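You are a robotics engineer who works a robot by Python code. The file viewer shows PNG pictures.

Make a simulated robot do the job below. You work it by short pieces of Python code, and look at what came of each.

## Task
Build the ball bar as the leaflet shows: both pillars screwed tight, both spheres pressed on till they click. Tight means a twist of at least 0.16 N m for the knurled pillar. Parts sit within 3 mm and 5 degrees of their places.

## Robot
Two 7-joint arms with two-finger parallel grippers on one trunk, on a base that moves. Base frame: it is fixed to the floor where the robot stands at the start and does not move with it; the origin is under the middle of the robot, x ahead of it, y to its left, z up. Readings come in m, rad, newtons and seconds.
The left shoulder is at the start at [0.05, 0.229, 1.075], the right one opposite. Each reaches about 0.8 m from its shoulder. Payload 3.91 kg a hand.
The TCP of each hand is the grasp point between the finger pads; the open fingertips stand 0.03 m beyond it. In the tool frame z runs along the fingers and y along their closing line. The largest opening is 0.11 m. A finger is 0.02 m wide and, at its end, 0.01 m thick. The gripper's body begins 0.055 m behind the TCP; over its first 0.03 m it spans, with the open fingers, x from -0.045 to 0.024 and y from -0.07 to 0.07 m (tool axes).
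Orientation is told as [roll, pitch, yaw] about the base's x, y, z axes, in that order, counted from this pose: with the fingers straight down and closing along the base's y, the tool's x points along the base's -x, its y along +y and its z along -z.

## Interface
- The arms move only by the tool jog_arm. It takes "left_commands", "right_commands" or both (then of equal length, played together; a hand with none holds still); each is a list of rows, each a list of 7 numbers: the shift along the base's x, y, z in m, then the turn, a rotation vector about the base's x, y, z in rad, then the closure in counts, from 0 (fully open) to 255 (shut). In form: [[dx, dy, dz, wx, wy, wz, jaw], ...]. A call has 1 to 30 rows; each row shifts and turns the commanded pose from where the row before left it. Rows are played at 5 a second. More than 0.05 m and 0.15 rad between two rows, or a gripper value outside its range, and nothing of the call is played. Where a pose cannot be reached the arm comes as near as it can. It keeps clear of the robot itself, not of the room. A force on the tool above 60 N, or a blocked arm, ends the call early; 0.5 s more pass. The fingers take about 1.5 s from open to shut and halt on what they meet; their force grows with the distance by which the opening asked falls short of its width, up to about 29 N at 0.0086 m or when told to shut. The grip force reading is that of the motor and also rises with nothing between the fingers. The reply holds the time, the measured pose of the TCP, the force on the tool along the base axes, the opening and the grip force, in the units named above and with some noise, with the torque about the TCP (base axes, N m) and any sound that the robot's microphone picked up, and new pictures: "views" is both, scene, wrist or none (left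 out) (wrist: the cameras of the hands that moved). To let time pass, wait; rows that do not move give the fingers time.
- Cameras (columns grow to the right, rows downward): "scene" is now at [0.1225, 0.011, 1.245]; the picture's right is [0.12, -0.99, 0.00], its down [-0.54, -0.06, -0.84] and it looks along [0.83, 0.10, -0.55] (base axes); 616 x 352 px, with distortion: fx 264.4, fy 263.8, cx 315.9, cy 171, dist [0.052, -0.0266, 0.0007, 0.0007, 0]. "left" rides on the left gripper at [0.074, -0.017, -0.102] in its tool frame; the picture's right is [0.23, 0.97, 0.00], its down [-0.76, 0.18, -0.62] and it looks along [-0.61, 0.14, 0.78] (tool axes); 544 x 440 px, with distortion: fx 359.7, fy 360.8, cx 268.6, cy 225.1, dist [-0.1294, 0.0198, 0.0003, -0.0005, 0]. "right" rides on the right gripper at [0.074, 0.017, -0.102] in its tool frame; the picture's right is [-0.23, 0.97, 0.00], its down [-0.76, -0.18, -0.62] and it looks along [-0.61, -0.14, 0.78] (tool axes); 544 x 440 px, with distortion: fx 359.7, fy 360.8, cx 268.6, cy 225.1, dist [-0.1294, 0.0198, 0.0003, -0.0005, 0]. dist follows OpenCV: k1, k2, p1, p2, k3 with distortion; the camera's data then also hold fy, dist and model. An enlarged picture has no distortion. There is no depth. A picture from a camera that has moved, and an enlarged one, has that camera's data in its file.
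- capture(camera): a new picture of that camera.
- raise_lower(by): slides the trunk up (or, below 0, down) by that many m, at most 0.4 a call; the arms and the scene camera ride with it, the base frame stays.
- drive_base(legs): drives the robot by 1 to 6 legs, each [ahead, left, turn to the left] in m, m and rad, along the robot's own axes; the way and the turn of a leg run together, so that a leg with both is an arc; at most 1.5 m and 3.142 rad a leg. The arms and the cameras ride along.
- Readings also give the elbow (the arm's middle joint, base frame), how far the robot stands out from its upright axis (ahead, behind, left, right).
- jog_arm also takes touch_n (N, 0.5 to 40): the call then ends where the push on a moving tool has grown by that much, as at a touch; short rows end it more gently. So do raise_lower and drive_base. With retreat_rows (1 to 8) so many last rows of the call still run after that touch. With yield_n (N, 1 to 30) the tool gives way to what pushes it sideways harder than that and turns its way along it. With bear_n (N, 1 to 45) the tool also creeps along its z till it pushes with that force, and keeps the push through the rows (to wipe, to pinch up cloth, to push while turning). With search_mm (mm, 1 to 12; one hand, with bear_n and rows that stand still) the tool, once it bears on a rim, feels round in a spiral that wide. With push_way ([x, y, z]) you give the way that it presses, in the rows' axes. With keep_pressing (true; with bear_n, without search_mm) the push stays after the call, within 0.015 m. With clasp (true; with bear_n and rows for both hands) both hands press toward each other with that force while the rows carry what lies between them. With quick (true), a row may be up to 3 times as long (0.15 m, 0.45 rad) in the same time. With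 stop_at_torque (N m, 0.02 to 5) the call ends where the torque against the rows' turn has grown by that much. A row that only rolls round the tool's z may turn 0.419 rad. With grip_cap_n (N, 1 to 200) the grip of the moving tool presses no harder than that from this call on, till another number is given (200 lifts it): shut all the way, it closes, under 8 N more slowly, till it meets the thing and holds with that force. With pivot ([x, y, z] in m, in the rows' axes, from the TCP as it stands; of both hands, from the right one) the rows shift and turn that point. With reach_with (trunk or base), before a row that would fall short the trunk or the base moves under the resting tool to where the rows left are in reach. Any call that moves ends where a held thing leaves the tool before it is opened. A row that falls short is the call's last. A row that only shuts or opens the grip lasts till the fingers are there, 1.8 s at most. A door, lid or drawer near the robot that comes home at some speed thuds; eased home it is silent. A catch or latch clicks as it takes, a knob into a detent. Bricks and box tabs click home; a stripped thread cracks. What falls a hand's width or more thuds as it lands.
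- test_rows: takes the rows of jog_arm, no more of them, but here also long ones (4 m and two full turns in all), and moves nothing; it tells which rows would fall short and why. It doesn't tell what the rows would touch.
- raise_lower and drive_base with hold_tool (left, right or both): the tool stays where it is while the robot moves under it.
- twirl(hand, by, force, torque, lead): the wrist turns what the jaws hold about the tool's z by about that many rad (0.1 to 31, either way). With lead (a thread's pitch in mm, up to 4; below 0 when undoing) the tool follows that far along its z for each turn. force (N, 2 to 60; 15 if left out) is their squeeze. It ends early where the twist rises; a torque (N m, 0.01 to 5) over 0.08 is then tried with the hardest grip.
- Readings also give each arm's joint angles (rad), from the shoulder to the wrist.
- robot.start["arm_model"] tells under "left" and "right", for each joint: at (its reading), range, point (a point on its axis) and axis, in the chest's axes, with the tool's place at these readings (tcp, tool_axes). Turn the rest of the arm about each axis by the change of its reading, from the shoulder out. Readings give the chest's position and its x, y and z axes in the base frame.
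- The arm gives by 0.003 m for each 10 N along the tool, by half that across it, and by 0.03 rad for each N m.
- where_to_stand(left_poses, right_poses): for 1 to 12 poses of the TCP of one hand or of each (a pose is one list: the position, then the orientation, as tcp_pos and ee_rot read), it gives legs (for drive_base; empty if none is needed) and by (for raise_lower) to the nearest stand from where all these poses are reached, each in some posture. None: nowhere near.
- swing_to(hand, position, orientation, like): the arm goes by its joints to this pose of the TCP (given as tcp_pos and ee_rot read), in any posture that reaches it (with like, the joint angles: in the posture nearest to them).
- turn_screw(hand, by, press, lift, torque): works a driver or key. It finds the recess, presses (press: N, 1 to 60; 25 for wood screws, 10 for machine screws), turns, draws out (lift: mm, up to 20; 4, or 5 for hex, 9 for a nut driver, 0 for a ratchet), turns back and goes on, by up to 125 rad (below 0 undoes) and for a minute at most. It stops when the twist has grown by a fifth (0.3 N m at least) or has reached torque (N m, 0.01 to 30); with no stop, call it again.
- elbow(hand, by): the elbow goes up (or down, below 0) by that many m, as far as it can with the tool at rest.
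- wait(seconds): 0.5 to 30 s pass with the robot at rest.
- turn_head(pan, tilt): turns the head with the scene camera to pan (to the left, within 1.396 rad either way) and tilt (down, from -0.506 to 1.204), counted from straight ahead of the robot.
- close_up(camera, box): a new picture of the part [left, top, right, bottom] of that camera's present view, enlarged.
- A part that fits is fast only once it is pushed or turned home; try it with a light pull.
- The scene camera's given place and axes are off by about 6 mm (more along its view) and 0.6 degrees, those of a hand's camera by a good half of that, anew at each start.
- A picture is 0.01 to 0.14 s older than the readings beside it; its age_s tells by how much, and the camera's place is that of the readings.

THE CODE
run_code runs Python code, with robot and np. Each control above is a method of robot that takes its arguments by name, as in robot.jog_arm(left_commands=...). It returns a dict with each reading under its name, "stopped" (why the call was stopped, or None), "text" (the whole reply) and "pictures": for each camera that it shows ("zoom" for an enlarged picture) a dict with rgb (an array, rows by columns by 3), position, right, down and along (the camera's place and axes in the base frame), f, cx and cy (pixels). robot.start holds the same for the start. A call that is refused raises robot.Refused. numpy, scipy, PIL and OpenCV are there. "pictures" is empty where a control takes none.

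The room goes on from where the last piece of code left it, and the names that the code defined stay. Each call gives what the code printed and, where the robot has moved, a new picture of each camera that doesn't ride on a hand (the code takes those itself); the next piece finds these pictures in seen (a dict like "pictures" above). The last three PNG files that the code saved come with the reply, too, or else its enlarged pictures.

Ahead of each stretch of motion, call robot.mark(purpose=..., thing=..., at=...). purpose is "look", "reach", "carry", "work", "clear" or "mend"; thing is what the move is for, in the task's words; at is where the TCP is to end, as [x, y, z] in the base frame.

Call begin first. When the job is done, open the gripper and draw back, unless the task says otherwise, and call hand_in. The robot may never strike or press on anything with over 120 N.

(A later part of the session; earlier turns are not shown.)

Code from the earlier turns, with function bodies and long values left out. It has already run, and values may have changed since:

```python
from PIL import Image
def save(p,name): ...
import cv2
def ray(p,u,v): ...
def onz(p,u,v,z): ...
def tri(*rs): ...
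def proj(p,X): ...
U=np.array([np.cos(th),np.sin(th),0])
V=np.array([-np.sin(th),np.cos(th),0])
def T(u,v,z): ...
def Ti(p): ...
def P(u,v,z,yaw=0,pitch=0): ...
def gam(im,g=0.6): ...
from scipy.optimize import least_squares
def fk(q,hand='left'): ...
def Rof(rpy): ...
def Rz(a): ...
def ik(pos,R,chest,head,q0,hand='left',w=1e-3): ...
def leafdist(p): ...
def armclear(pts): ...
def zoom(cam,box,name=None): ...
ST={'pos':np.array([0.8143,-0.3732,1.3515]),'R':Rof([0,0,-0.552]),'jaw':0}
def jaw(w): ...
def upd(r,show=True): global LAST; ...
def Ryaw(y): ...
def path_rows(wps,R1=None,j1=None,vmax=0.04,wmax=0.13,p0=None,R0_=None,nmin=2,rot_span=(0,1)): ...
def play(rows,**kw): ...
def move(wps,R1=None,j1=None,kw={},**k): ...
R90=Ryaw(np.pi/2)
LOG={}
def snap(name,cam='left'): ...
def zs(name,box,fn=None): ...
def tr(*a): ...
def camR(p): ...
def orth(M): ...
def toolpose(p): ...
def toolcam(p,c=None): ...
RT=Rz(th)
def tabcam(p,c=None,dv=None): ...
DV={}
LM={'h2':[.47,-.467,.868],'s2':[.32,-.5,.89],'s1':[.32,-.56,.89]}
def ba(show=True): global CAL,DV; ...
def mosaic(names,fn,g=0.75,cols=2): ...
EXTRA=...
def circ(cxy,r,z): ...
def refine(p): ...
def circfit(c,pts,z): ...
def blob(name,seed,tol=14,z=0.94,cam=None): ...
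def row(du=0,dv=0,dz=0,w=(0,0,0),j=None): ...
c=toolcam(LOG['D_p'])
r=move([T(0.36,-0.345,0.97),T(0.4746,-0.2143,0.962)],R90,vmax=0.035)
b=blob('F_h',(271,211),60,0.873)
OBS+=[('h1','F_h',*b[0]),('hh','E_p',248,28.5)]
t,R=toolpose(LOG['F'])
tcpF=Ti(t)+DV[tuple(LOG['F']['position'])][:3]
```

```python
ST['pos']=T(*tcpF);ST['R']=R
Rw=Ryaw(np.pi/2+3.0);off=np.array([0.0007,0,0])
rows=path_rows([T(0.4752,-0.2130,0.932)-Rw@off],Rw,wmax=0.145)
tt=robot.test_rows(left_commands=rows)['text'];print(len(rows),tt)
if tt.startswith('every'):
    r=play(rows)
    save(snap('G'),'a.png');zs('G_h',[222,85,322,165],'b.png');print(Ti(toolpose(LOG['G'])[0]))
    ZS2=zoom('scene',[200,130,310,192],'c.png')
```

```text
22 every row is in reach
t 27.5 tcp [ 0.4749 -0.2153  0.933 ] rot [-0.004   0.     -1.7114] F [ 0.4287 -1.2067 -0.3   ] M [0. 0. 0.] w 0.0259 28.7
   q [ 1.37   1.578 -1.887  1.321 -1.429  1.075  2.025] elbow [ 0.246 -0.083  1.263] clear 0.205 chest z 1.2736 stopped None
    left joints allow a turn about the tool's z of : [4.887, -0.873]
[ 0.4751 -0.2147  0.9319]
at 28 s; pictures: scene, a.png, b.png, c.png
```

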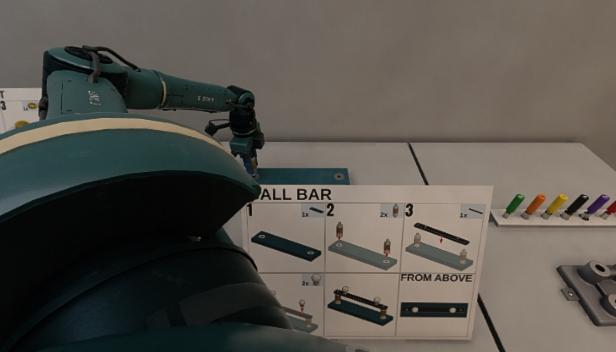

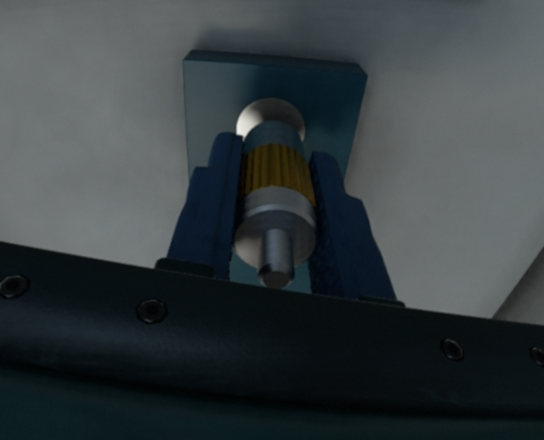

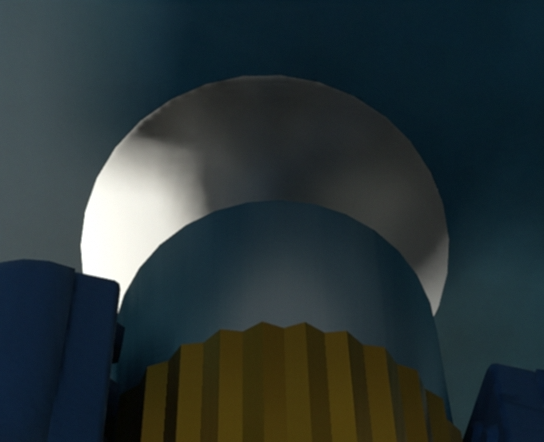

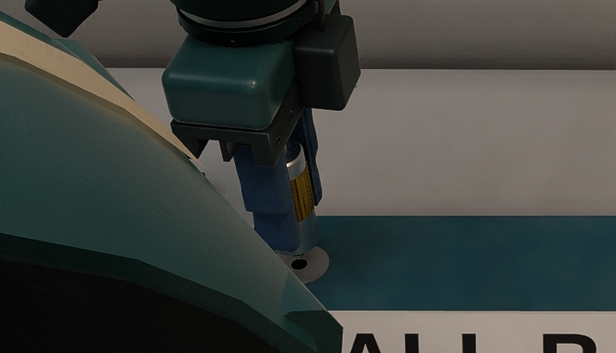

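```python
from scipy.ndimage import map_coordinates
def edgefit(name,cam,cxy,r,z,angs,span=0.0012,fixr=False,draw=None):
    "fit a level circle to image edges; angs in rad in the camera dict's frame"
    im=cv2.GaussianBlur(gam(LOG[name]['rgb'],0.6).astype(float),(0,0),1.0);cxy=np.array(cxy,float)
    for it in range(3):
        Q=[];ss=np.linspace(-span,span,81)/(1+it)
        for an in angs:
            d=np.array([np.cos(an),np.sin(an)]);X=np.c_[cxy+np.outer(r+ss,d),np.full(len(ss),z)];uv=proj(cam,X)
            if uv.min()<2 or uv[:,0].max()>im.shape[1]-3 or uv[:,1].max()>im.shape[0]-3: continue
            pr=np.array([map_coordinates(im[:,:,k],[uv[:,1],uv[:,0]],order=1) for k in range(3)]);g=np.linalg.norm(np.gradient(pr,axis=1),axis=0)
            i=g.argmax();w=np.clip(g-0.7*g[i],0,None)*(abs(np.arange(len(g))-i)<12);Q.append(cxy+(r+(ss*w).sum()/w.sum())*d)
        Q=np.array(Q)
        s=least_squares(lambda x:np.r_[np.linalg.norm(Q-x[:2],axis=1)-x[2],(x[2]-r)*(100 if fixr else 0)]*1e3,[*cxy,r],loss='soft_l1',f_scale=0.05,x_scale=1e-3);cxy=s.x[:2]
        if not fixr: r=s.x[2]
    if draw:
        o=gam(LOG[name]['rgb'],0.7).copy()
        for u,v in proj(cam,circ(cxy,r,z))[::3]: cv2.circle(o,(int(round(u)),int(round(v))),1,(255,0,0),-1)
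        Image.fromarray(o).save(draw)
    return cxy,round(2*r,5),round(float(np.median(abs(s.fun))),3),proj(cam,[*cxy,z])[0]
e1=edgefit('F_h',tabcam(LOG['F_h']),LM['h1'][:2],0.016,LM['h1'][2],np.radians(np.arange(-200,20,4)));print(e1)
e2=edgefit('G_h',tabcam(LOG['G_h']),LM['h1'][:2],0.016,LM['h1'][2],np.radians(np.arange(0,180,4)),draw='a.png');print(e2)
OBS+=[('h1','G_h',*e2[3])];ba()
t,R=toolpose(LOG['G']);tcpG=Ti(t)+DV[tuple(LOG['G']['position'])][:3];print('tcp est',tcpG)
for z in [0.040,0.041,0.042]: print(edgefit('G_h',toolcam(LOG['G_h']),[0.0005,0],0.013,z,np.radians(np.arange(-70,60,4))))
```

```text
(array([ 0.4752, -0.213 ]), np.float64(0.03215), 0.021, array([270.8702, 211.4311]))
(array([ 0.4742, -0.2139]), np.float64(0.03204), 0.018, array([264.4788, 258.8692]))
cal [-0.0049 -0.0011  0.0043 -0.0024 -0.005  -0.002 ] sd [0.0004 0.0002 0.0011 0.0012 0.0015 0.0013] g [-0.0003  0.001  -0.0004]
res [ 0.  -0.2 -0.1  0.3  0.2  0.1 -0.3 -0.5 -0.2  0.3 -0.4 -0.2  0.1  0.2  0.9 -0.   0.2 -0.2 -0.2  0.5  0.1  0.3 -0.5 -0.1 -0.2  0.1 -0.1 -0.3 -0.3
 -0.   0.2  0.7  0.2 -0.2 -0.3 -0.9  0.1  0.4 -0.1 -0.   0.   0.  -0.1  0.1  0.1 -0.1  0.   0.1 -0.1  0.   0.3  0.   0.2 -0.1  0.2  0.   0.2 -0. ]
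h1 [ 0.4747 -0.2135  0.8729] [0.0004 0.0004 0.0012]
h2 [ 0.4773 -0.4741  0.8729] [0.0004 0.0004 0.0012]
hc [ 0.3497 -0.3563  0.8664] [0.0003 0.001  0.0022]
hh [ 0.3252 -0.3812  0.8664] [0.0004 0.0007 0.0022]
p1 [ 0.3251 -0.3812  0.9411] [0.0003 0.0006 0.0013]
p1s [ 0.325  -0.3813  0.9257] [0.0003 0.0006 0.0016]
p2 [ 0.3253 -0.4413  0.9411] [0.0003 0.0004 0.0013]
s1 [ 0.3259 -0.5612  0.8909] [0.0004 0.0004 0.002 ]
s2 [ 0.3256 -0.5013  0.8909] [0.0004 0.0005 0.002 ]
tab [ 0.336  -0.3348  0.8547] [0.0004 0.0023 0.0047]
dv [[0.1, -0.1, 0.1, -0.0, -0.3, 0.1], [-0.2, -0.0, 0.0, -0.0, 0.1, -0.0], [0.0, 0.2, -0.1, 0.0, 0.0, 0.2], [-0.4, 0.1, 0.4, 0.1, 0.1, 0.1], [0.6, 0.1, -0.0, 0.0, -0.1, -0.0], [0.3, 0.1, -0.2, -0.1, -0.4, -0.4], [-0.4, -0.4, -0.1, -0.1, 0.1, 0.0]]
tcp est [ 0.4757 -0.2146  0.9319]
(array([ 0.0016, -0.0004]), np.float64(0.02545), 0.021, array([274.9007, 355.1198]))
(array([ 0.0011, -0.0002]), np.float64(0.02564), 0.021, array([274.901 , 355.1164]))
(array([ 0.0006, -0.0001]), np.float64(0.02582), 0.021, array([274.9016, 355.113 ]))
at 28 s; pictures: a.png
```

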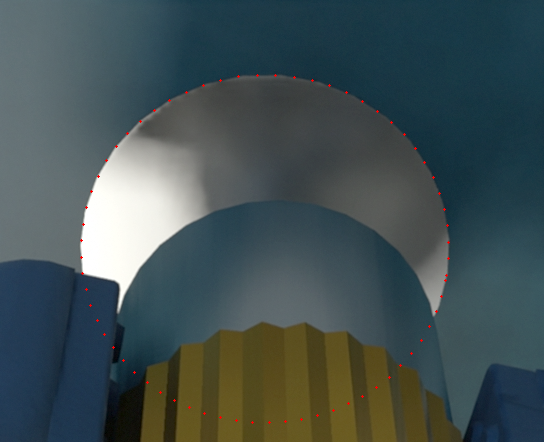

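```python
r=play([row(-0.001,0.0005,-0.004)]+[row(dz=-0.002)]*2+[row(dz=-0.001)]*9,touch_n=3)
print(r['text'][:200])
zs('H_h',[222,85,322,165],'b.png');print(Ti(toolpose(LOG['H_h'])[0]))
ZS2=zoom('scene',[200,130,310,192],'c.png')
```

```text
t 29.9 tcp [ 0.4746 -0.2143  0.9202] rot [-0.001   0.002  -1.7164] F [ 1.3593 -0.0474  1.    ] M [ 0.0309 -0.0636  0.03  ] w 0.0259 28.7
   q [ 1.344  1.56  -1.906  1.307 -1.412  1.031  2.018] elbow [ 0.248 -0.087  1.263] clear 0.202 chest z 1.2736 stopped stopped in row 9 (left hand): the force on the tool changed by as much as was asked; the commanded pose now lies on the row's line, as far along as the tool got
    left joints allow a turn about the tool's z of : [4.887, -0.873]
    stopped in row 9 (left hand) : the force on the tool changed by as much as was asked; the commanded pose now lies on the row's line, as far along as the tool got
time_s: 29.9
left_tcp_pos: [0.9066, 0.1223, 0.9202]
left_ee_rot: [-0.001, 0.002, -1.383]
left_ft_force: [1.3, 0.4, 1.0]
left_torque: [0.05, -0.05, 0.03]
left_gripper_width: 0.0259
left_gripper_force: 
[ 0.4742 -0.214   0.9198]
at 30 s; pictures: scene, b.png, c.png
```

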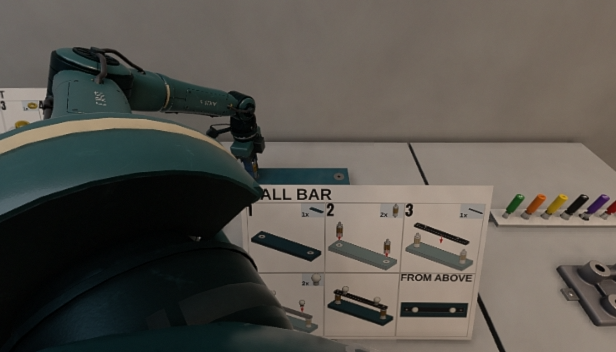

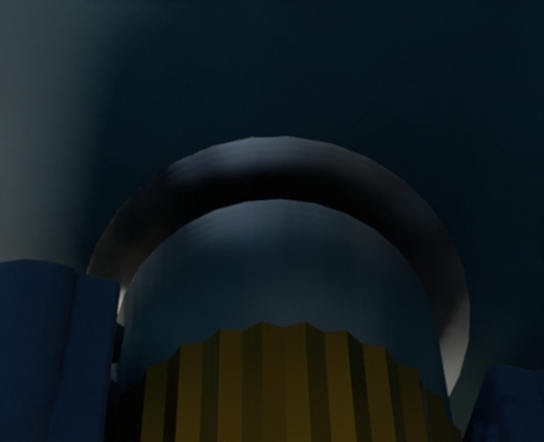

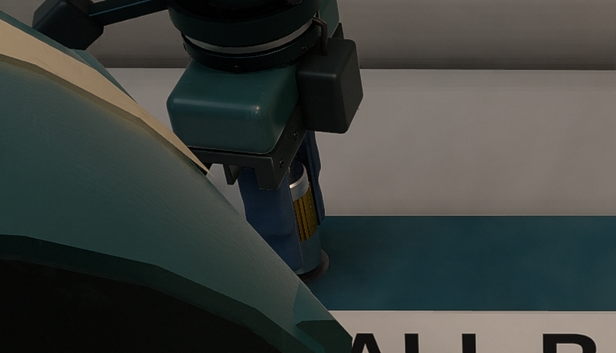

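```python
robot.mark(purpose='work',thing='first pillar',at=list(T(0.4745,-0.2138,0.915)))
r=play([row(w=(0,0,-0.2))]+[row(w=(0,0,-0.35))]*12+[row(w=(0,0,-0.2))],bear_n=4,stop_at_torque=0.15)
zs('I_h',[222,85,322,165],'b.png');print(Ti(toolpose(LOG['I_h'])[0]));zs('I_p',[200,150,350,290],'a.png')
ZS2=zoom('scene',[200,130,310,192],'c.png')
```

```text
t 33.2 tcp [ 0.4747 -0.2142  0.9194] rot [ 0.      0.001  -0.0274] F [2.8786 0.0615 3.9   ] M [0.0167 0.0789 0.    ] w 0.0259 29.2
   q [ 1.103  1.559 -1.665  1.302 -1.41   1.03  -2.585] elbow [ 0.248 -0.087  1.259] clear 0.202 chest z 1.2736 stopped None
    left joints allow a turn about the tool's z of : [0.349, -5.585]
[ 0.4753 -0.2141  0.9182]
at 33 s; pictures: scene, b.png, a.png, c.png
```

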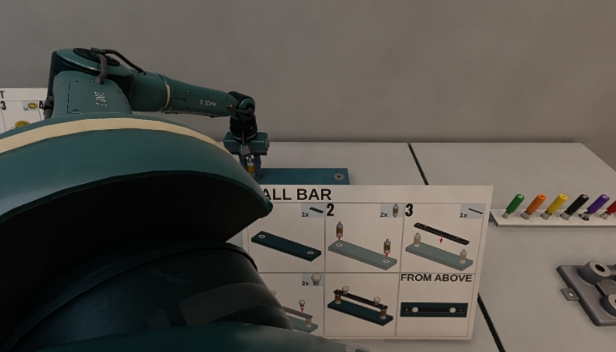

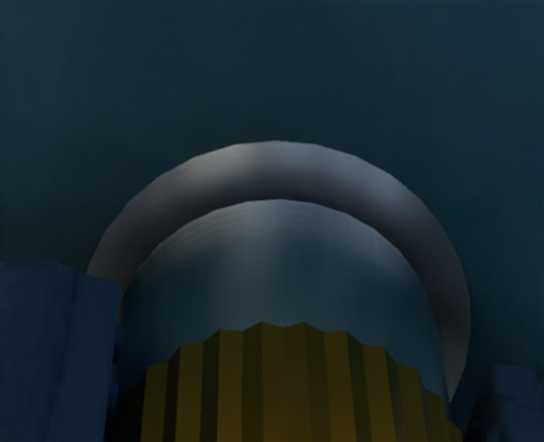

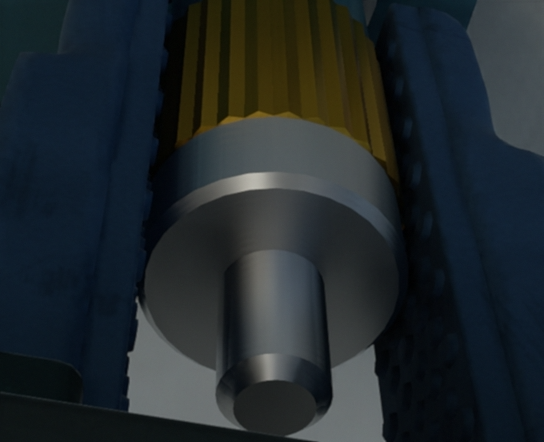

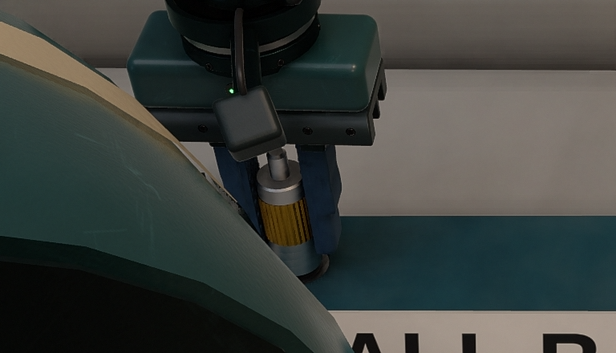

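```python
r=upd(robot.twirl(hand='left',by=24,force=15,torque=0.25,lead=1.25));print(r['text'][-700:])
zs('J_h',[222,85,322,165],'b.png');print(Ti(toolpose(LOG['J_h'])[0]));save(snap('J'),'a.png')
ZS2=zoom('scene',[200,130,310,192],'c.png')
```

```text
t 91.9 tcp [ 0.4742 -0.2147  0.9165] rot [-0.001  -0.012   2.5846] F [ 0.3927  1.1339 -0.2   ] M [-0.0127 -0.0062  0.02  ] w 0.0406 0.0
   q [ 0.232  1.534 -0.766  1.286 -1.445  1.063  0.03 ] elbow [ 0.248 -0.087  1.254] clear 0.198 chest z 1.2736 stopped the twist at the wrist rose to the torque asked for
    left_mean force : [0.25, 0.09, 0.22]
    right_mean force : [-0.1, 0.19, -0.23]
    fingers rolled : 20.385
    strokes : 10
253, -0.8221, 1.3041]
right_ee_rot: [0.001, 0.0, -0.553]
right_ft_force: [0.4, 0.5, 0.0]
right_mean force: [-0.1, 0.19, -0.23]
right_torque: [0.01, -0.07, 0.01]
right_gripper_width: 0.1101
right_gripper_force: 0.1
right_joint angles: [2.487, -0.209, 1.805, 1.744, 0.688, 1.456, 1.775]
right_elbow: [0.416, -0.5364, 1.5132]
trunk travel left (down, up): [-0.493, 0.01]
robot x, y, heading: [0.3104, -0.2537, -0.551]
stands out: [0.403, 0.295, 0.698, 0.545]
chest position: [0.3081, -0.252, 1.2736]
chest axes: [[0.8508, -0.5255, 0.0], [0.5255, 0.8508, 0.0], [0.0, 0.0, 1.0]]
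head pan, tilt: [0.885, 0.749]
fingers rolled: 20.385
strokes: 10
stopped: the twist at the wrist rose to the torque asked for
[ 0.4744 -0.2142  0.9151]
at 92 s; pictures: scene, b.png, a.png, c.png
```

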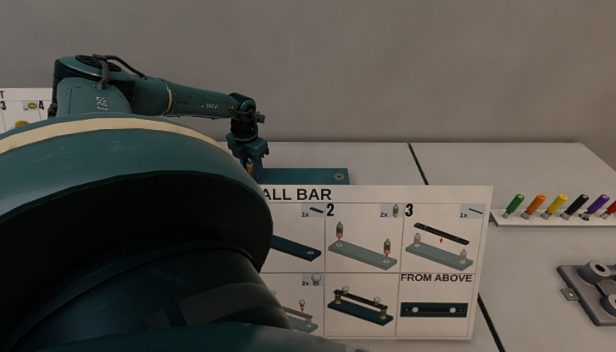

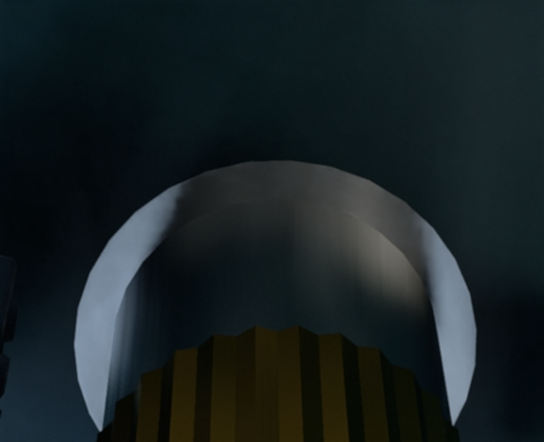

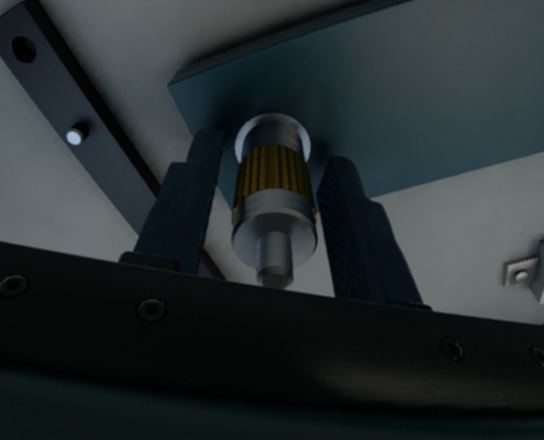

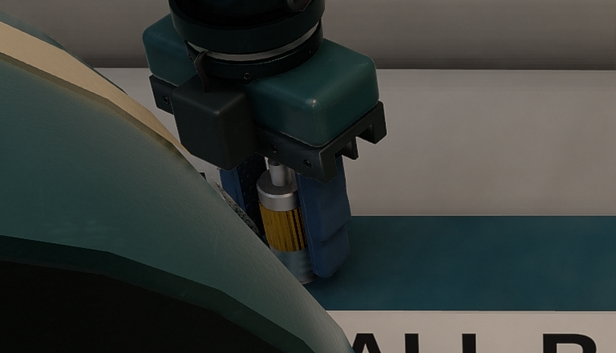

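```python
zs('J_b',[0,20,150,160],'a.png');zs('J_p',[200,150,350,290],'b.png')
c=toolcam(LOG['J_h'])
for z in [0.042,0.043]:
    print(edgefit('J_h',c,[0.0005,0],0.016,z,np.radians(np.arange(-90,90,4))),edgefit('J_h',c,[0.0005,0],0.013,z,np.radians(np.r_[np.arange(-80,-45,3),np.arange(25,65,3)])))
refine(LOG['J'])
rows=path_rows([T(0.4745,-0.214,1.02),T(0.3253,-0.4413,1.0)],R90,jaw(0.05))
tt=robot.test_rows(left_commands=rows);print({k:v for k,v in tt.items() if k!='pictures'})
CH=np.array(LAST['chest position']);HD=np.arctan2(-0.5255,0.8508)
qa,e,pts=ik(T(0.4745,-0.214,1.02),Ryaw(2.3),CH,HD,np.array(LAST['left_joint angles']));print(qa,e,Ti(pts[3]))
qb,e,pts=ik(T(0.3253,-0.4413,1.01),R90,CH,HD,np.array([1.8,1.2,-2.2,1.95,-1.65,1.25,-0.1]));print(qb,e,Ti(pts[3]))
for s in np.linspace(0,1,7):
    x,Rq,pts=fk(qa+(qb-qa)*s);pts=pts@Rz(HD).T+CH;print(Ti(Rz(HD)@x+CH),Ti(pts[3]),round(armclear(pts),3),np.degrees(np.arccos(-Rq[2,2])).round(1))
q=qa
for s in np.linspace(0,1,11):
    q,e,pts=ik(T(0.4745,-0.214,1.02)*(1-s)+s*T(0.3253,-0.4413,1.01),Ryaw(2.3-0.73*s),CH,HD,q);print(q.round(2),Ti(pts[3]),round(armclear(pts),3))
```

```text
(array([ 0.0006, -0.0001]), np.float64(0.03218), 0.017, array([274.7225, 355.5297])) (array([ 0.0007, -0.0001]), np.float64(0.02594), 0.03, array([275.1752, 353.8875]))
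(array([0.0001, 0.    ]), np.float64(0.03241), 0.017, array([274.7234, 355.5311])) (array([0.0002, 0.    ]), np.float64(0.02613), 0.03, array([275.1752, 353.8906]))
{'stopped': None, 'text': 'every row is in reach', 'every row is in reach': ''}
[ 0.2973  1.7631 -0.7408  1.4354 -1.3103  1.1714 -0.2412] 1.7934167545399827e-06 [ 0.2338 -0.0726  1.3219]
[ 1.863   1.2943 -2.1542  1.9294 -1.6026  1.2608 -0.0671] 4.5079247255485454e-07 [ 0.2862 -0.1577  1.2921]
code34:12: RuntimeWarning: invalid value encountered in arccos
  x,Rq,pts=fk(qa+(qb-qa)*s);pts=pts@Rz(HD).T+CH;print(Ti(Rz(HD)@x+CH),Ti(pts[3]),round(armclear(pts),3),np.degrees(np.arccos(-Rq[2,2])).round(1))
[ 0.4745 -0.214   1.02  ] [ 0.2338 -0.0726  1.3219] 0.232 nan
[ 0.4427 -0.2469  0.9897] [ 0.2355 -0.0699  1.2955] 0.222 4.6
[ 0.4119 -0.2931  0.9708] [ 0.2428 -0.0779  1.2735] 0.196 8.0
[ 0.383  -0.3428  0.9654] [ 0.2541 -0.0943  1.2602] 0.173 9.6
[ 0.3574 -0.3876  0.9722] [ 0.267  -0.1157  1.2584] 0.161 8.8
[ 0.3374 -0.4215  0.9881] [ 0.2787 -0.1382  1.2693] 0.161 5.5
[ 0.3253 -0.4413  1.01  ] [ 0.2862 -0.1577  1.2921] 0.154 nan
[ 0.3   1.76 -0.74  1.44 -1.31  1.17 -0.24] [ 0.2338 -0.0726  1.3219] 0.232
[ 0.3   1.76 -0.72  1.52 -1.35  1.17 -0.22] [ 0.234  -0.0727  1.3213] 0.232
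[ 0.3   1.75 -0.69  1.6  -1.4   1.18 -0.19] [ 0.2353 -0.0735  1.3177] 0.23
[ 0.3   1.72 -0.65  1.67 -1.46  1.21 -0.17] [ 0.2378 -0.0752  1.3106] 0.218
[ 0.29  1.68 -0.6   1.73 -1.51  1.25 -0.15] [ 0.2413 -0.0778  1.2995] 0.205
[ 0.29  1.62 -0.55  1.78 -1.58  1.31 -0.13] [ 0.2455 -0.0817  1.283 ] 0.192
[ 0.29  1.54 -0.49  1.83 -1.65  1.39 -0.12] [ 0.2497 -0.0878  1.2603] 0.176
[ 0.35  1.45 -0.49  1.86 -1.72  1.47 -0.11] [ 0.2538 -0.0977  1.2354] 0.161
[ 0.41  1.36 -0.51  1.89 -1.78  1.55 -0.12] [ 0.2579 -0.1115  1.2121] 0.144
[ 0.48  1.27 -0.54  1.92 -1.83  1.62 -0.13] [ 0.2618 -0.1284  1.1916] 0.129
[ 0.54  1.19 -0.58  1.93 -1.88  1.68 -0.14] [ 0.2651 -0.1478  1.174 ] 0.115
at 92 s; pictures: scene, a.png, b.png
```

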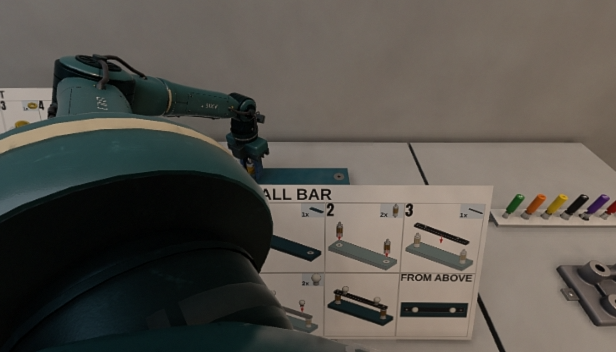

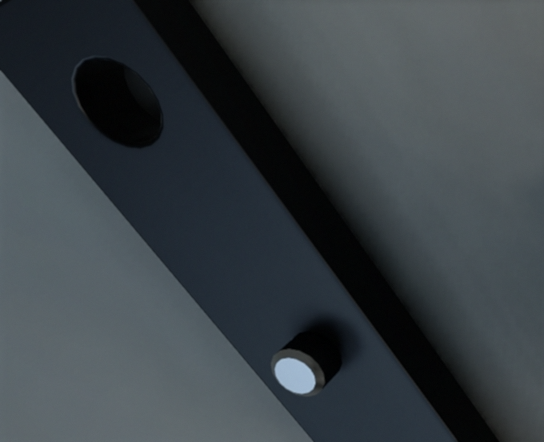

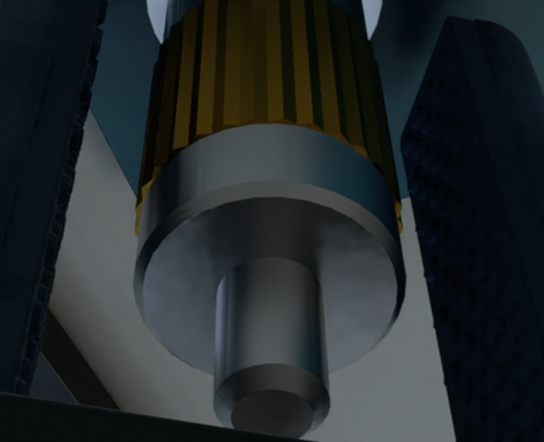

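```python
robot.mark(purpose='reach',thing='second pillar',at=list(T(0.3253,-0.4413,0.908)))
rows=path_rows([T(0.4745,-0.214,1.02),T(0.36,-0.39,1.03),T(0.3253,-0.4413,0.99)],R90,jaw(0.046),vmax=0.03,rot_span=(0.15,1))
r=play(rows)
save(snap('K'),'a.png');zs('K_p',[218,75,328,165],'b.png');print(Ti(toolpose(LOG['K'])[0]))
ZS3=zoom('scene',[235,135,360,205],'c.png')
```

```text
t 95.1 tcp [ 0.3247 -0.4419  0.9893] rot [ 0.002  -0.004   1.5716] F [ 0.0945 -0.0327  0.1   ] M [0.0033 0.0094 0.    ] w 0.0442 0.1
   q [ 0.483  1.164 -0.567  1.908 -1.923  1.648 -0.155] elbow [ 0.262 -0.147  1.162] clear 0.104 chest z 1.2736 stopped None
    left joints allow a turn about the tool's z of : [2.793, -3.316]
[ 0.3247 -0.4418  0.9891]
at 95 s; pictures: scene, a.png, b.png, c.png
```

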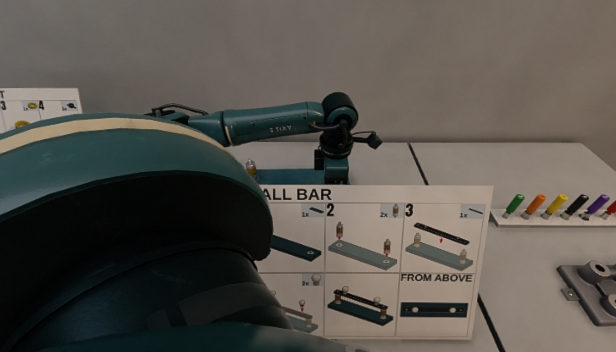

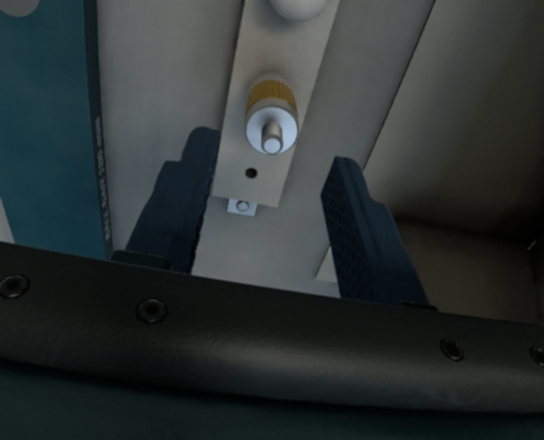

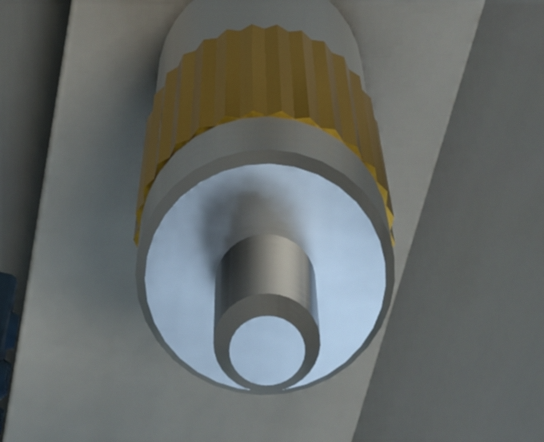

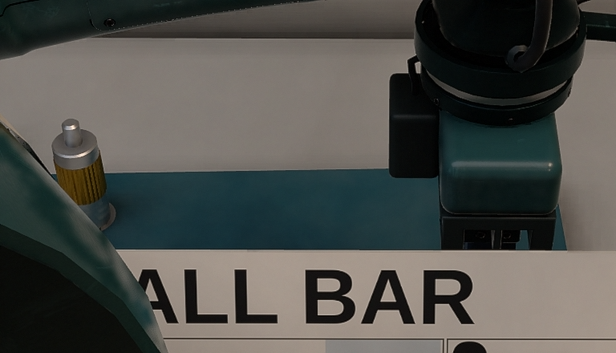

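```python
b=blob('K_p',(267,350),30,0.941);print(b);OBS+=[('p2','K_p',*b[0])]
r=upd(robot.elbow(hand='left',by=0.15))
zs('L_p',[218,75,328,165],'b.png');zs('L_s',[245,0,355,90]);zs('L_h2',[0,0,100,80],'a.png')
b=blob('L_p',(267,350),30,0.941);print(b);OBS+=[('p2','L_p',*b[0])]
ba(False)
def est(name,set_=True):
    p=LOG[name];t,R=toolpose(p);d=DV.get(tuple(p['position']),np.zeros(6));x=Ti(t)+d[:3]
    if set_: ST['pos']=T(*x);ST['R']=R
    return x
print(est('L_p'),LM['p2'])
```

```text
(array([266.8079, 350.7176]), array([ 0.3245, -0.4406]), np.float64(0.00692), np.float64(2.8e-05))
t 97.9 tcp [ 0.3244 -0.4418  0.9894] rot [ 0.002  -0.005   1.5726] F [0.0037 0.3162 0.4   ] M [-0.0349 -0.0091  0.01  ] w 0.0442 0.0
   q [ 1.998  1.222 -2.409  1.908 -1.571  1.119 -0.058] elbow [ 0.291 -0.176  1.31 ] clear 0.14 chest z 1.2726 stopped None
(array([263.6413, 348.837 ]), array([ 0.325 , -0.4412]), np.float64(0.00689), np.float64(2.7e-05))
[ 0.3249 -0.4421  0.989 ] [ 0.3251 -0.4413  0.9413]
at 98 s; pictures: scene, b.png, a.png
```

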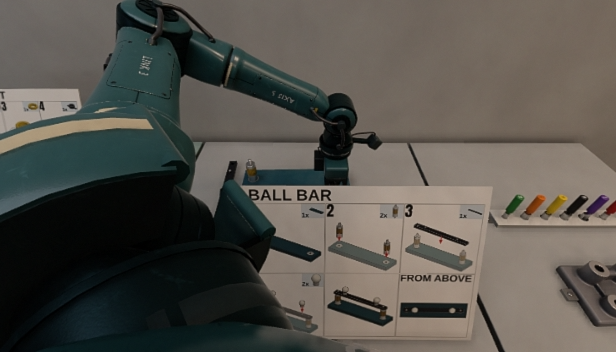

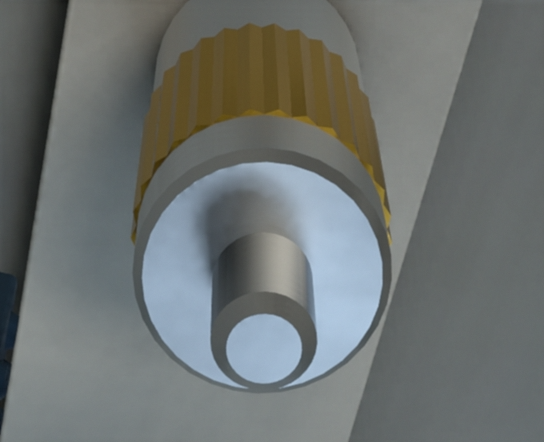

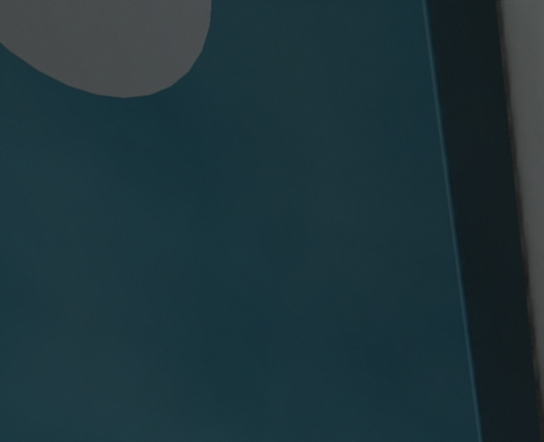

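```python
c=tabcam(LOG['L_h2']);print(circfit(c,[(2,43),(40,71),(90,93),(125,97),(170,86),(200,55),(211,10)],0.873))
r=move([T(0.3251,-0.4413,0.908)],R90,jaw(0.040),vmax=0.02)
zs('M_p',[200,150,350,290],'a.png');zs('M_s',[270,0,400,105],'b.png');print(est('M_p'))
def inhand(name,ztip,draw=None):
    c=toolcam(LOG[name]);return edgefit(name,c,[0.0003,0],0.013,ztip+0.016,np.radians(np.r_[np.arange(95,140,3),np.arange(-140,-95,3)]),span=0.002,draw=draw)
```

```text
(array([ 0.4768, -0.4735]), np.float64(0.015933688928442276), np.float64(4.083874320834017e-05))
t 99.5 tcp [ 0.3259 -0.4422  0.909 ] rot [-0.005   0.003   1.5726] F [-0.1673 -0.7887  0.5   ] M [0.0127 0.0062 0.    ] w 0.0413 0.1
   q [ 1.599  1.19  -2.183  1.801 -1.716  0.995 -0.031] elbow [ 0.296 -0.19   1.262] clear 0.12 chest z 1.2719 stopped None
    left joints allow a turn about the tool's z of : [2.967, -2.967]
[ 0.3262 -0.4416  0.9088]
at 99 s; pictures: scene, a.png, b.png
```

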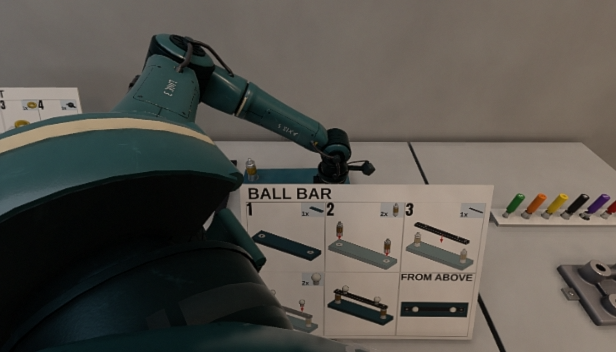

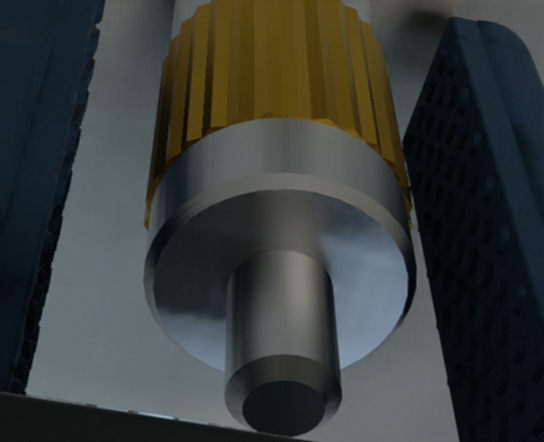

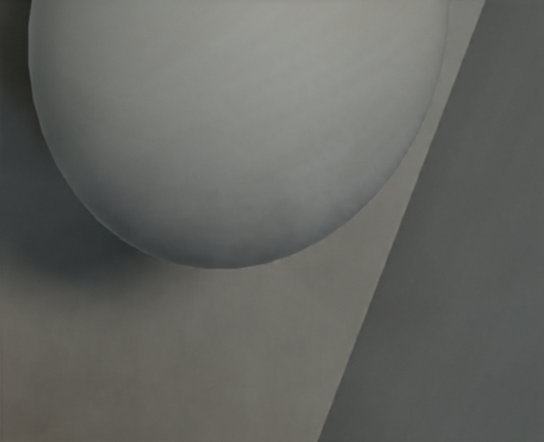

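```python
print(onz(toolcam(LOG['M_p']),283.5,408.5,-0.0325))
r=play([row(-0.0007,-0.0003,0,j=jaw(0.033)),row(j=255),row(j=255)])
zs('N_p',[200,150,350,290]);x=est('N_p');print(x)
if 0.021<r['left_gripper_width']<0.03:
    robot.mark(purpose='carry',thing='second pillar',at=list(T(0.477,-0.474,0.92)))
    up=[row(dz=0.005),row(dz=0.012),row(dz=0.018),row(0.006,0,0.015),row(0.015,-0.003,0.008),row(0.02,-0.004,0.002,w=(0,0,0.08))]
    p0=ST['pos']+np.sum(np.array(up)[:,:3],0)
    rows=up+path_rows([T(0.477,-0.474,0.962)],Rw,wmax=0.145,p0=p0,R0_=Rz(0.08)@ST['R'])
    tt=robot.test_rows(left_commands=rows)['text'];print(len(rows),tt)
    if tt.startswith('every'):
        r=play(rows)
        save(snap('O'),'a.png');zs('O_h',[222,75,322,155],'b.png');print(est('O'));zs('O_p',[200,150,350,290],'c.png')
```

```text
[ 0.0004  0.0009 -0.0325]
t 100.7 tcp [ 0.325  -0.4404  0.9086] rot [-0.005   0.005   1.5686] F [ 0.1963  0.567  -0.2   ] M [-0.0407  0.0353  0.    ] w 0.0261 28.9
   q [ 1.599  1.192 -2.183  1.806 -1.717  0.997 -0.031] elbow [ 0.296 -0.19   1.262] clear 0.119 chest z 1.2719 stopped None
    left_mean force : [-0.02, 0.22, -0.03]
    right_mean force : [-0.22, 0.12, -0.42]
    left joints allow a turn about the tool's z of : [2.967, -2.967]
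[ 0.3249 -0.4407  0.9082]
28 every row is in reach
t 106.8 tcp [ 0.4764 -0.4752  0.9628] rot [-0.003  -0.002  -1.7154] F [ 0.0618 -0.1272  0.3   ] M [-0.0189  0.0065  0.    ] w 0.0261 29.0
   q [ 1.611  0.974 -2.087  1.119 -1.321  1.15   2.398] elbow [ 0.305 -0.258  1.271] clear 0.165 chest z 1.2726 stopped None
    left joints allow a turn about the tool's z of : [5.411, -0.524]
[ 0.4768 -0.4745  0.9615]
at 107 s; pictures: scene, a.png, b.png, c.png
```

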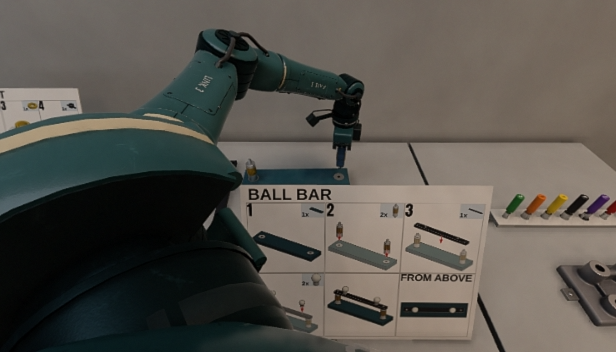

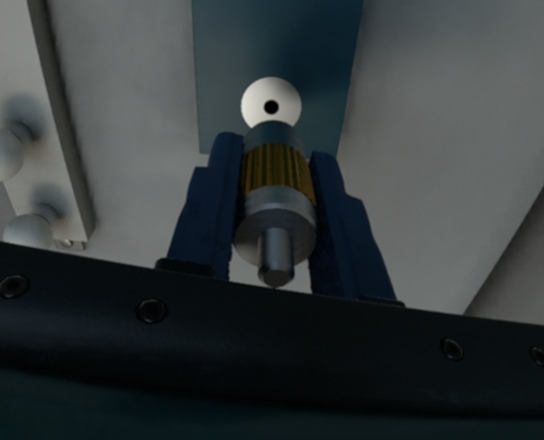

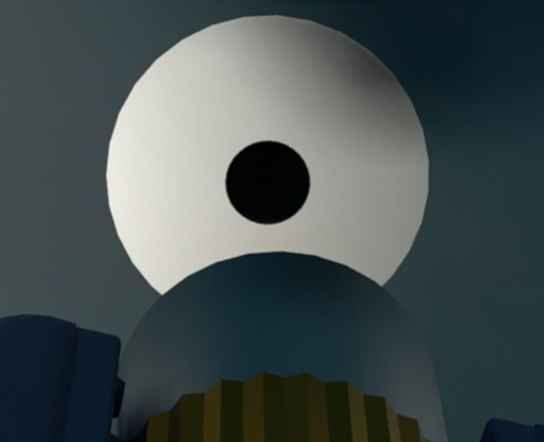

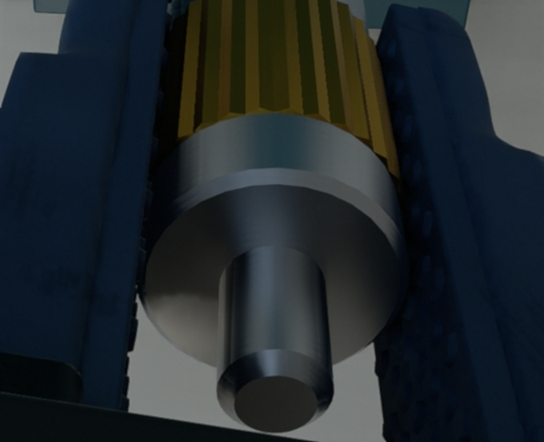

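```python
zs('O_s',[0,100,130,260],'c.png')
b=blob('O_h',(268,182),60,0.873);print(b);OBS+=[('h2','O_h',*b[0])];ba(False)
x=est('O_h');print(x,LM['h2'])
e=edgefit('O_h',toolcam(LOG['O_h']),[0.0008,0],0.013,0.0424,np.radians(np.arange(-70,60,4)));print(e)
off=np.array([*e[0],0])
r=move([T(*LM['h2'][:2],0.932)-Rw@off],Rw,vmax=0.015)
zs('P_h',[222,85,322,165],'b.png');x=est('P_h');print(x)
e2=edgefit('P_h',toolcam(LOG['P_h']),[0.0008,0],0.016,x[2]-0.873,np.radians(np.arange(-90,90,4)),span=0.002,draw='b.png');print(e2)
print('corr',RT.T@ST['R']@np.r_[e2[0]-e[0],0])
ZS2=zoom('scene',[285,135,395,197],'a.png')
```

```text
(array([267.3733, 182.6481]), array([ 0.4761, -0.4729]), np.float64(0.00817), np.float64(2.9e-05))
[ 0.4774 -0.475   0.9617] [ 0.4768 -0.4738  0.8725]
(array([ 0.0006, -0.    ]), np.float64(0.02601), 0.017, array([275.5222, 407.1924]))
t 107.7 tcp [ 0.4748 -0.474   0.9315] rot [ 0.005   0.002  -1.7064] F [-0.3235 -0.6287 -0.7   ] M [ 0.0251 -0.0193 -0.01  ] w 0.0261 29.1
   q [ 1.539  0.948 -2.087  1.084 -1.319  1.086  2.4  ] elbow [ 0.308 -0.264  1.258] clear 0.155 chest z 1.2726 stopped None
    left joints allow a turn about the tool's z of : [5.411, -0.524]
[ 0.4753 -0.4741  0.9315]
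(array([ 0.0011, -0.    ]), np.float64(0.03178), 0.023, array([275.1816, 262.6597]))
corr [0.0001 0.0004 0.    ]
at 108 s; pictures: scene, c.png, b.png, a.png
```

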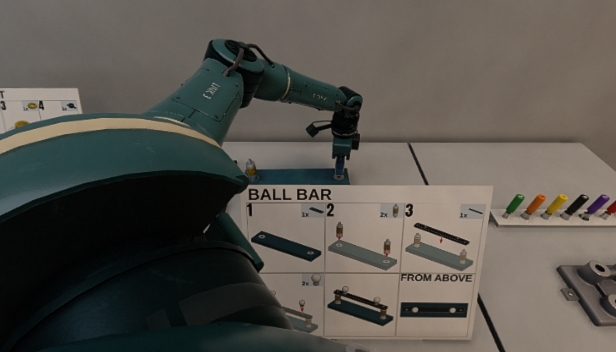

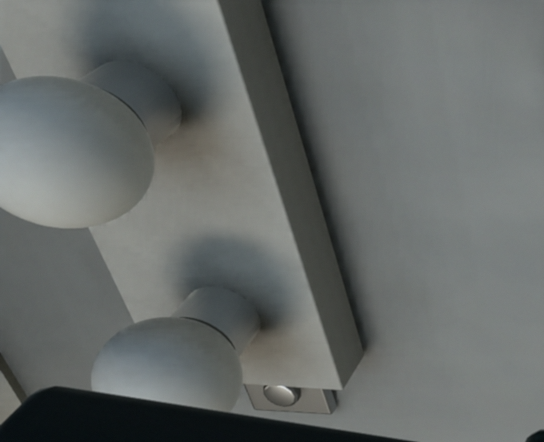

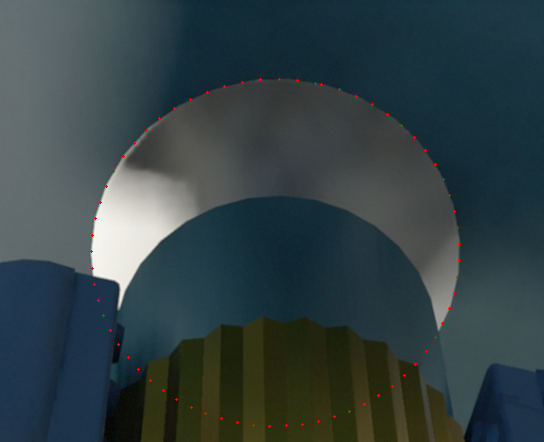

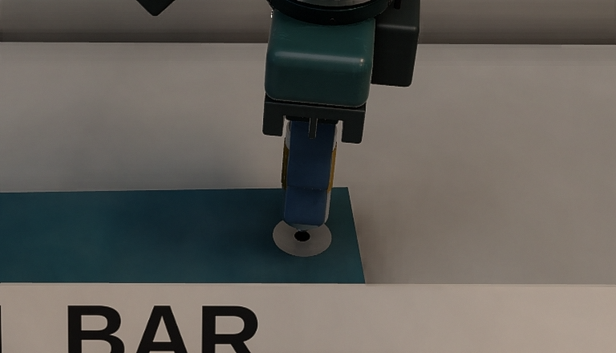

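```python
r=play([row(0.0001,0.0,-0.004)]+[row(dz=-0.002)]*2+[row(dz=-0.001)]*8,touch_n=3)
zs('Q_h',[222,85,322,165],'a.png');x=est('Q_h');print(x)
if x[2]<0.9222:
    robot.mark(purpose='work',thing='second pillar',at=list(T(0.476,-0.474,0.9155)))
    r=play([row(w=(0,0,-0.2))]+[row(w=(0,0,-0.36))]*13+[row(w=(0,0,-0.2))],bear_n=4,stop_at_torque=0.15)
    zs('R_h',[222,85,322,165],'b.png');print(est('R_h'))
ZS2=zoom('scene',[285,135,395,197],'c.png')
```

```text
t 110.0 tcp [ 0.4767 -0.4743  0.9204] rot [ 0.001   0.002  -1.7084] F [ 1.2648 -0.0147 -0.9   ] M [ 0.0487  0.1101 -0.02  ] w 0.0261 28.8
   q [ 1.504  0.93  -2.08   1.051 -1.307  1.066  2.382] elbow [ 0.307 -0.271  1.251] clear 0.15 chest z 1.2726 stopped stopped in row 9 (left hand): the force on the tool changed by as much as was asked; the commanded pose now lies on the row's line, as far along as the tool got
    left joints allow a turn about the tool's z of : [5.411, -0.698]
    stopped in row 9 (left hand) : the force on the tool changed by as much as was asked; the commanded pose now lies on the row's line, as far along as the tool got
[ 0.4761 -0.4741  0.9197]
t 113.5 tcp [ 0.4768 -0.4742  0.9195] rot [ 0.001   0.001  -0.5094] F [ 2.326  -1.2287  2.1   ] M [0.0418 0.0596 0.02  ] w 0.0261 29.1
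   q [ 1.33   0.963 -1.752  1.042 -1.497  1.175 -2.69 ] elbow [ 0.304 -0.26   1.225] clear 0.131 chest z 1.2726 stopped None
    left joints allow a turn about the tool's z of : [0.175, -5.585]
[ 0.4761 -0.4743  0.9184]
at 113 s; pictures: scene, a.png, b.png, c.png
```

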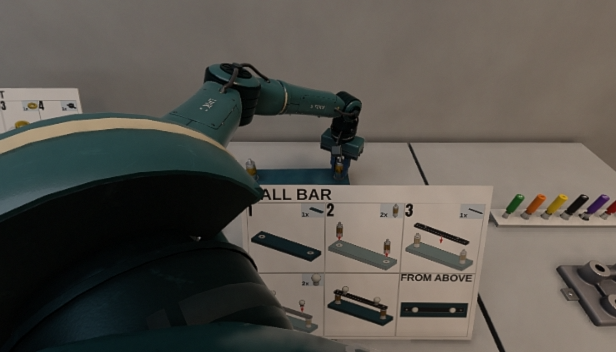

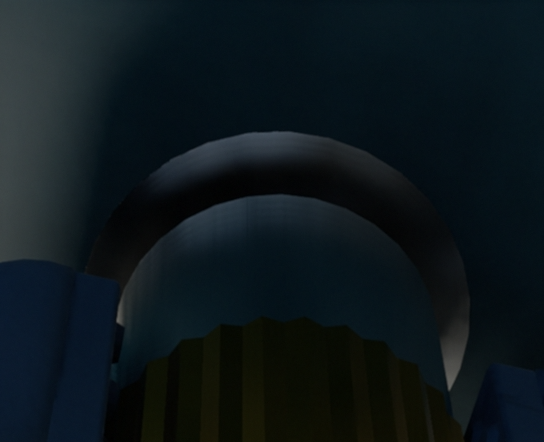

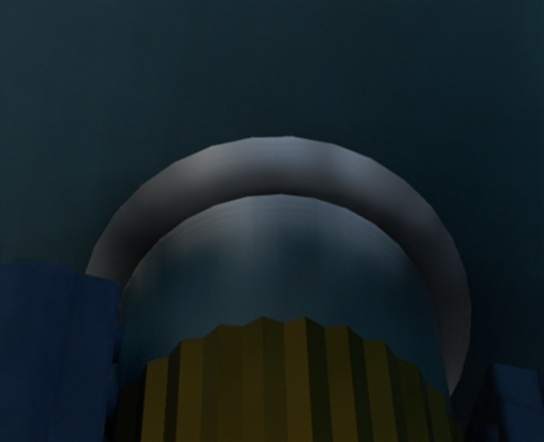

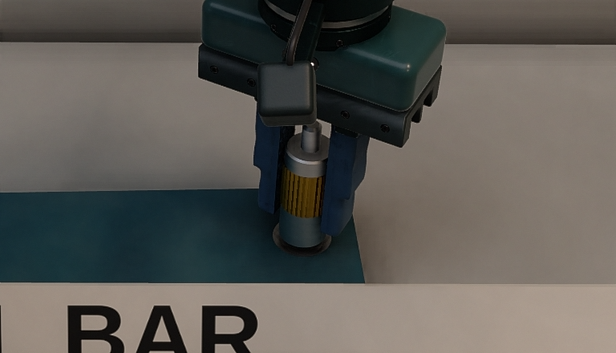

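```python
def selfmotion(q,q3s):
    q=np.array(q);x0,Ra,_=fk(q);Rc=np.array(LAST['chest axes']).T;ch=np.array(LAST['chest position'])
    for q3 in q3s:
        def f(y):
            x,Rq,_=fk(y);return np.r_[x-x0,0.3*cv2.Rodrigues(Rq@Ra.T)[0].ravel(),y[2]-q3]
        q=least_squares(f,q).x;pts=fk(q)[2]@Rc.T+ch;print(q.round(2),Ti(pts[3]).round(3),round(armclear(pts),3))
selfmotion(LAST['left_joint angles'],np.arange(-2.55,0.01,0.25))
```

```text
[ 1.7   0.81 -2.55  1.04 -0.93  0.9  -2.81] [ 0.305 -0.302  1.285] 0.174
[ 1.6   0.88 -2.3   1.04 -1.15  0.99 -2.74] [ 0.306 -0.283  1.266] 0.162
[ 1.49  0.93 -2.05  1.04 -1.32  1.08 -2.71] [ 0.306 -0.269  1.246] 0.148
[ 1.36  0.96 -1.8   1.04 -1.47  1.16 -2.69] [ 0.303 -0.259  1.227] 0.134
[ 1.22  0.97 -1.55  1.04 -1.61  1.24 -2.69] [ 0.3   -0.252  1.207] 0.119
[ 1.09  0.96 -1.3   1.04 -1.74  1.32 -2.7 ] [ 0.294 -0.248  1.186] 0.104
[ 0.96  0.92 -1.05  1.04 -1.88  1.4  -2.72] [ 0.287 -0.248  1.165] 0.086
[ 0.84  0.87 -0.8   1.04 -2.04  1.49 -2.75] [ 0.278 -0.251  1.142] 0.066
[ 0.75  0.79 -0.55  1.04 -2.21  1.58 -2.81] [ 0.266 -0.26   1.119] 0.043
[ 0.68  0.69 -0.3   1.04 -2.42  1.66 -2.89] [ 0.251 -0.275  1.096] 0.021
[ 0.66  0.56 -0.05  1.04 -2.67  1.74 -3.  ] [ 0.234 -0.3    1.076] 0.013
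at 113 s; pictures: none, as the robot has not moved
```

```python
r=upd(robot.elbow(hand='left',by=0.055))
r=upd(robot.twirl(hand='left',by=7.8,force=15,torque=0.25,lead=1.25))
zs('S_h',[222,85,322,165],'b.png');print(est('S_h'))
```

```text
t 114.9 tcp [ 0.4768 -0.4742  0.9195] rot [ 0.001   0.001  -0.5094] F [2.3734 0.1306 3.7   ] M [0.0254 0.0124 0.01  ] w 0.0261 29.1
   q [ 1.653  0.848 -2.424  1.04  -1.045  0.946 -2.77 ] elbow [ 0.306 -0.291  1.276] clear 0.168 chest z 1.2729 stopped None
t 136.6 tcp [ 0.4765 -0.4739  0.9177] rot [-0.01   -0.006   1.1086] F [-0.0654 -0.189   0.2   ] M [ 0.0062 -0.0127  0.01  ] w 0.0411 0.0
   q [ 1.339  0.969 -1.775  1.058 -1.499  1.157 -1.054] elbow [ 0.302 -0.257  1.224] clear 0.132 chest z 1.2724 stopped None
    left_mean force : [0.32, 0.18, -0.18]
    right_mean force : [-0.1, 0.32, -0.36]
    fingers rolled : 7.802
    strokes : 4
[ 0.4766 -0.4734  0.9176]
at 137 s; pictures: scene, b.png
```

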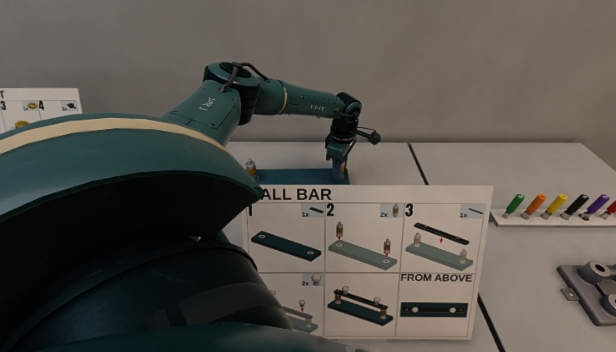

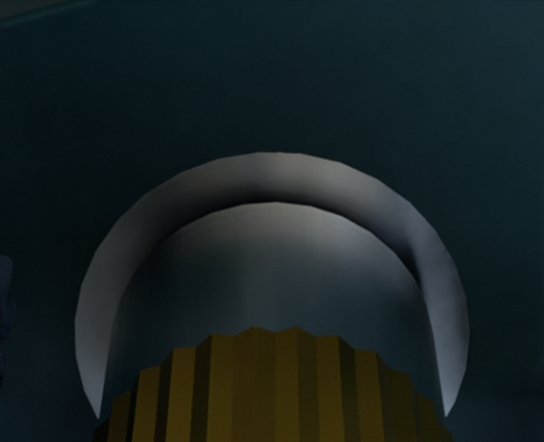

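```python
r=upd(robot.twirl(hand='left',by=6.6,force=15,torque=0.25,lead=1.25))
zs('S_h',[222,85,322,165],'b.png');print(est('S_h'))
```

```text
t 154.6 tcp [ 0.4762 -0.4734  0.9152] rot [-0.01   -0.003   0.7906] F [-0.1125  1.2031 -0.1   ] M [ 0.0251 -0.0193 -0.02  ] w 0.0411 0.1
   q [ 1.147  0.969 -1.428  1.049 -1.679  1.262 -1.386] elbow [ 0.295 -0.249  1.194] clear 0.112 chest z 1.2724 stopped None
    left_mean force : [0.57, -0.06, -0.03]
    right_mean force : [0.01, 0.07, -0.03]
    fingers rolled : 6.597
    strokes : 4
[ 0.4766 -0.4734  0.9149]
at 155 s; pictures: scene, b.png
```

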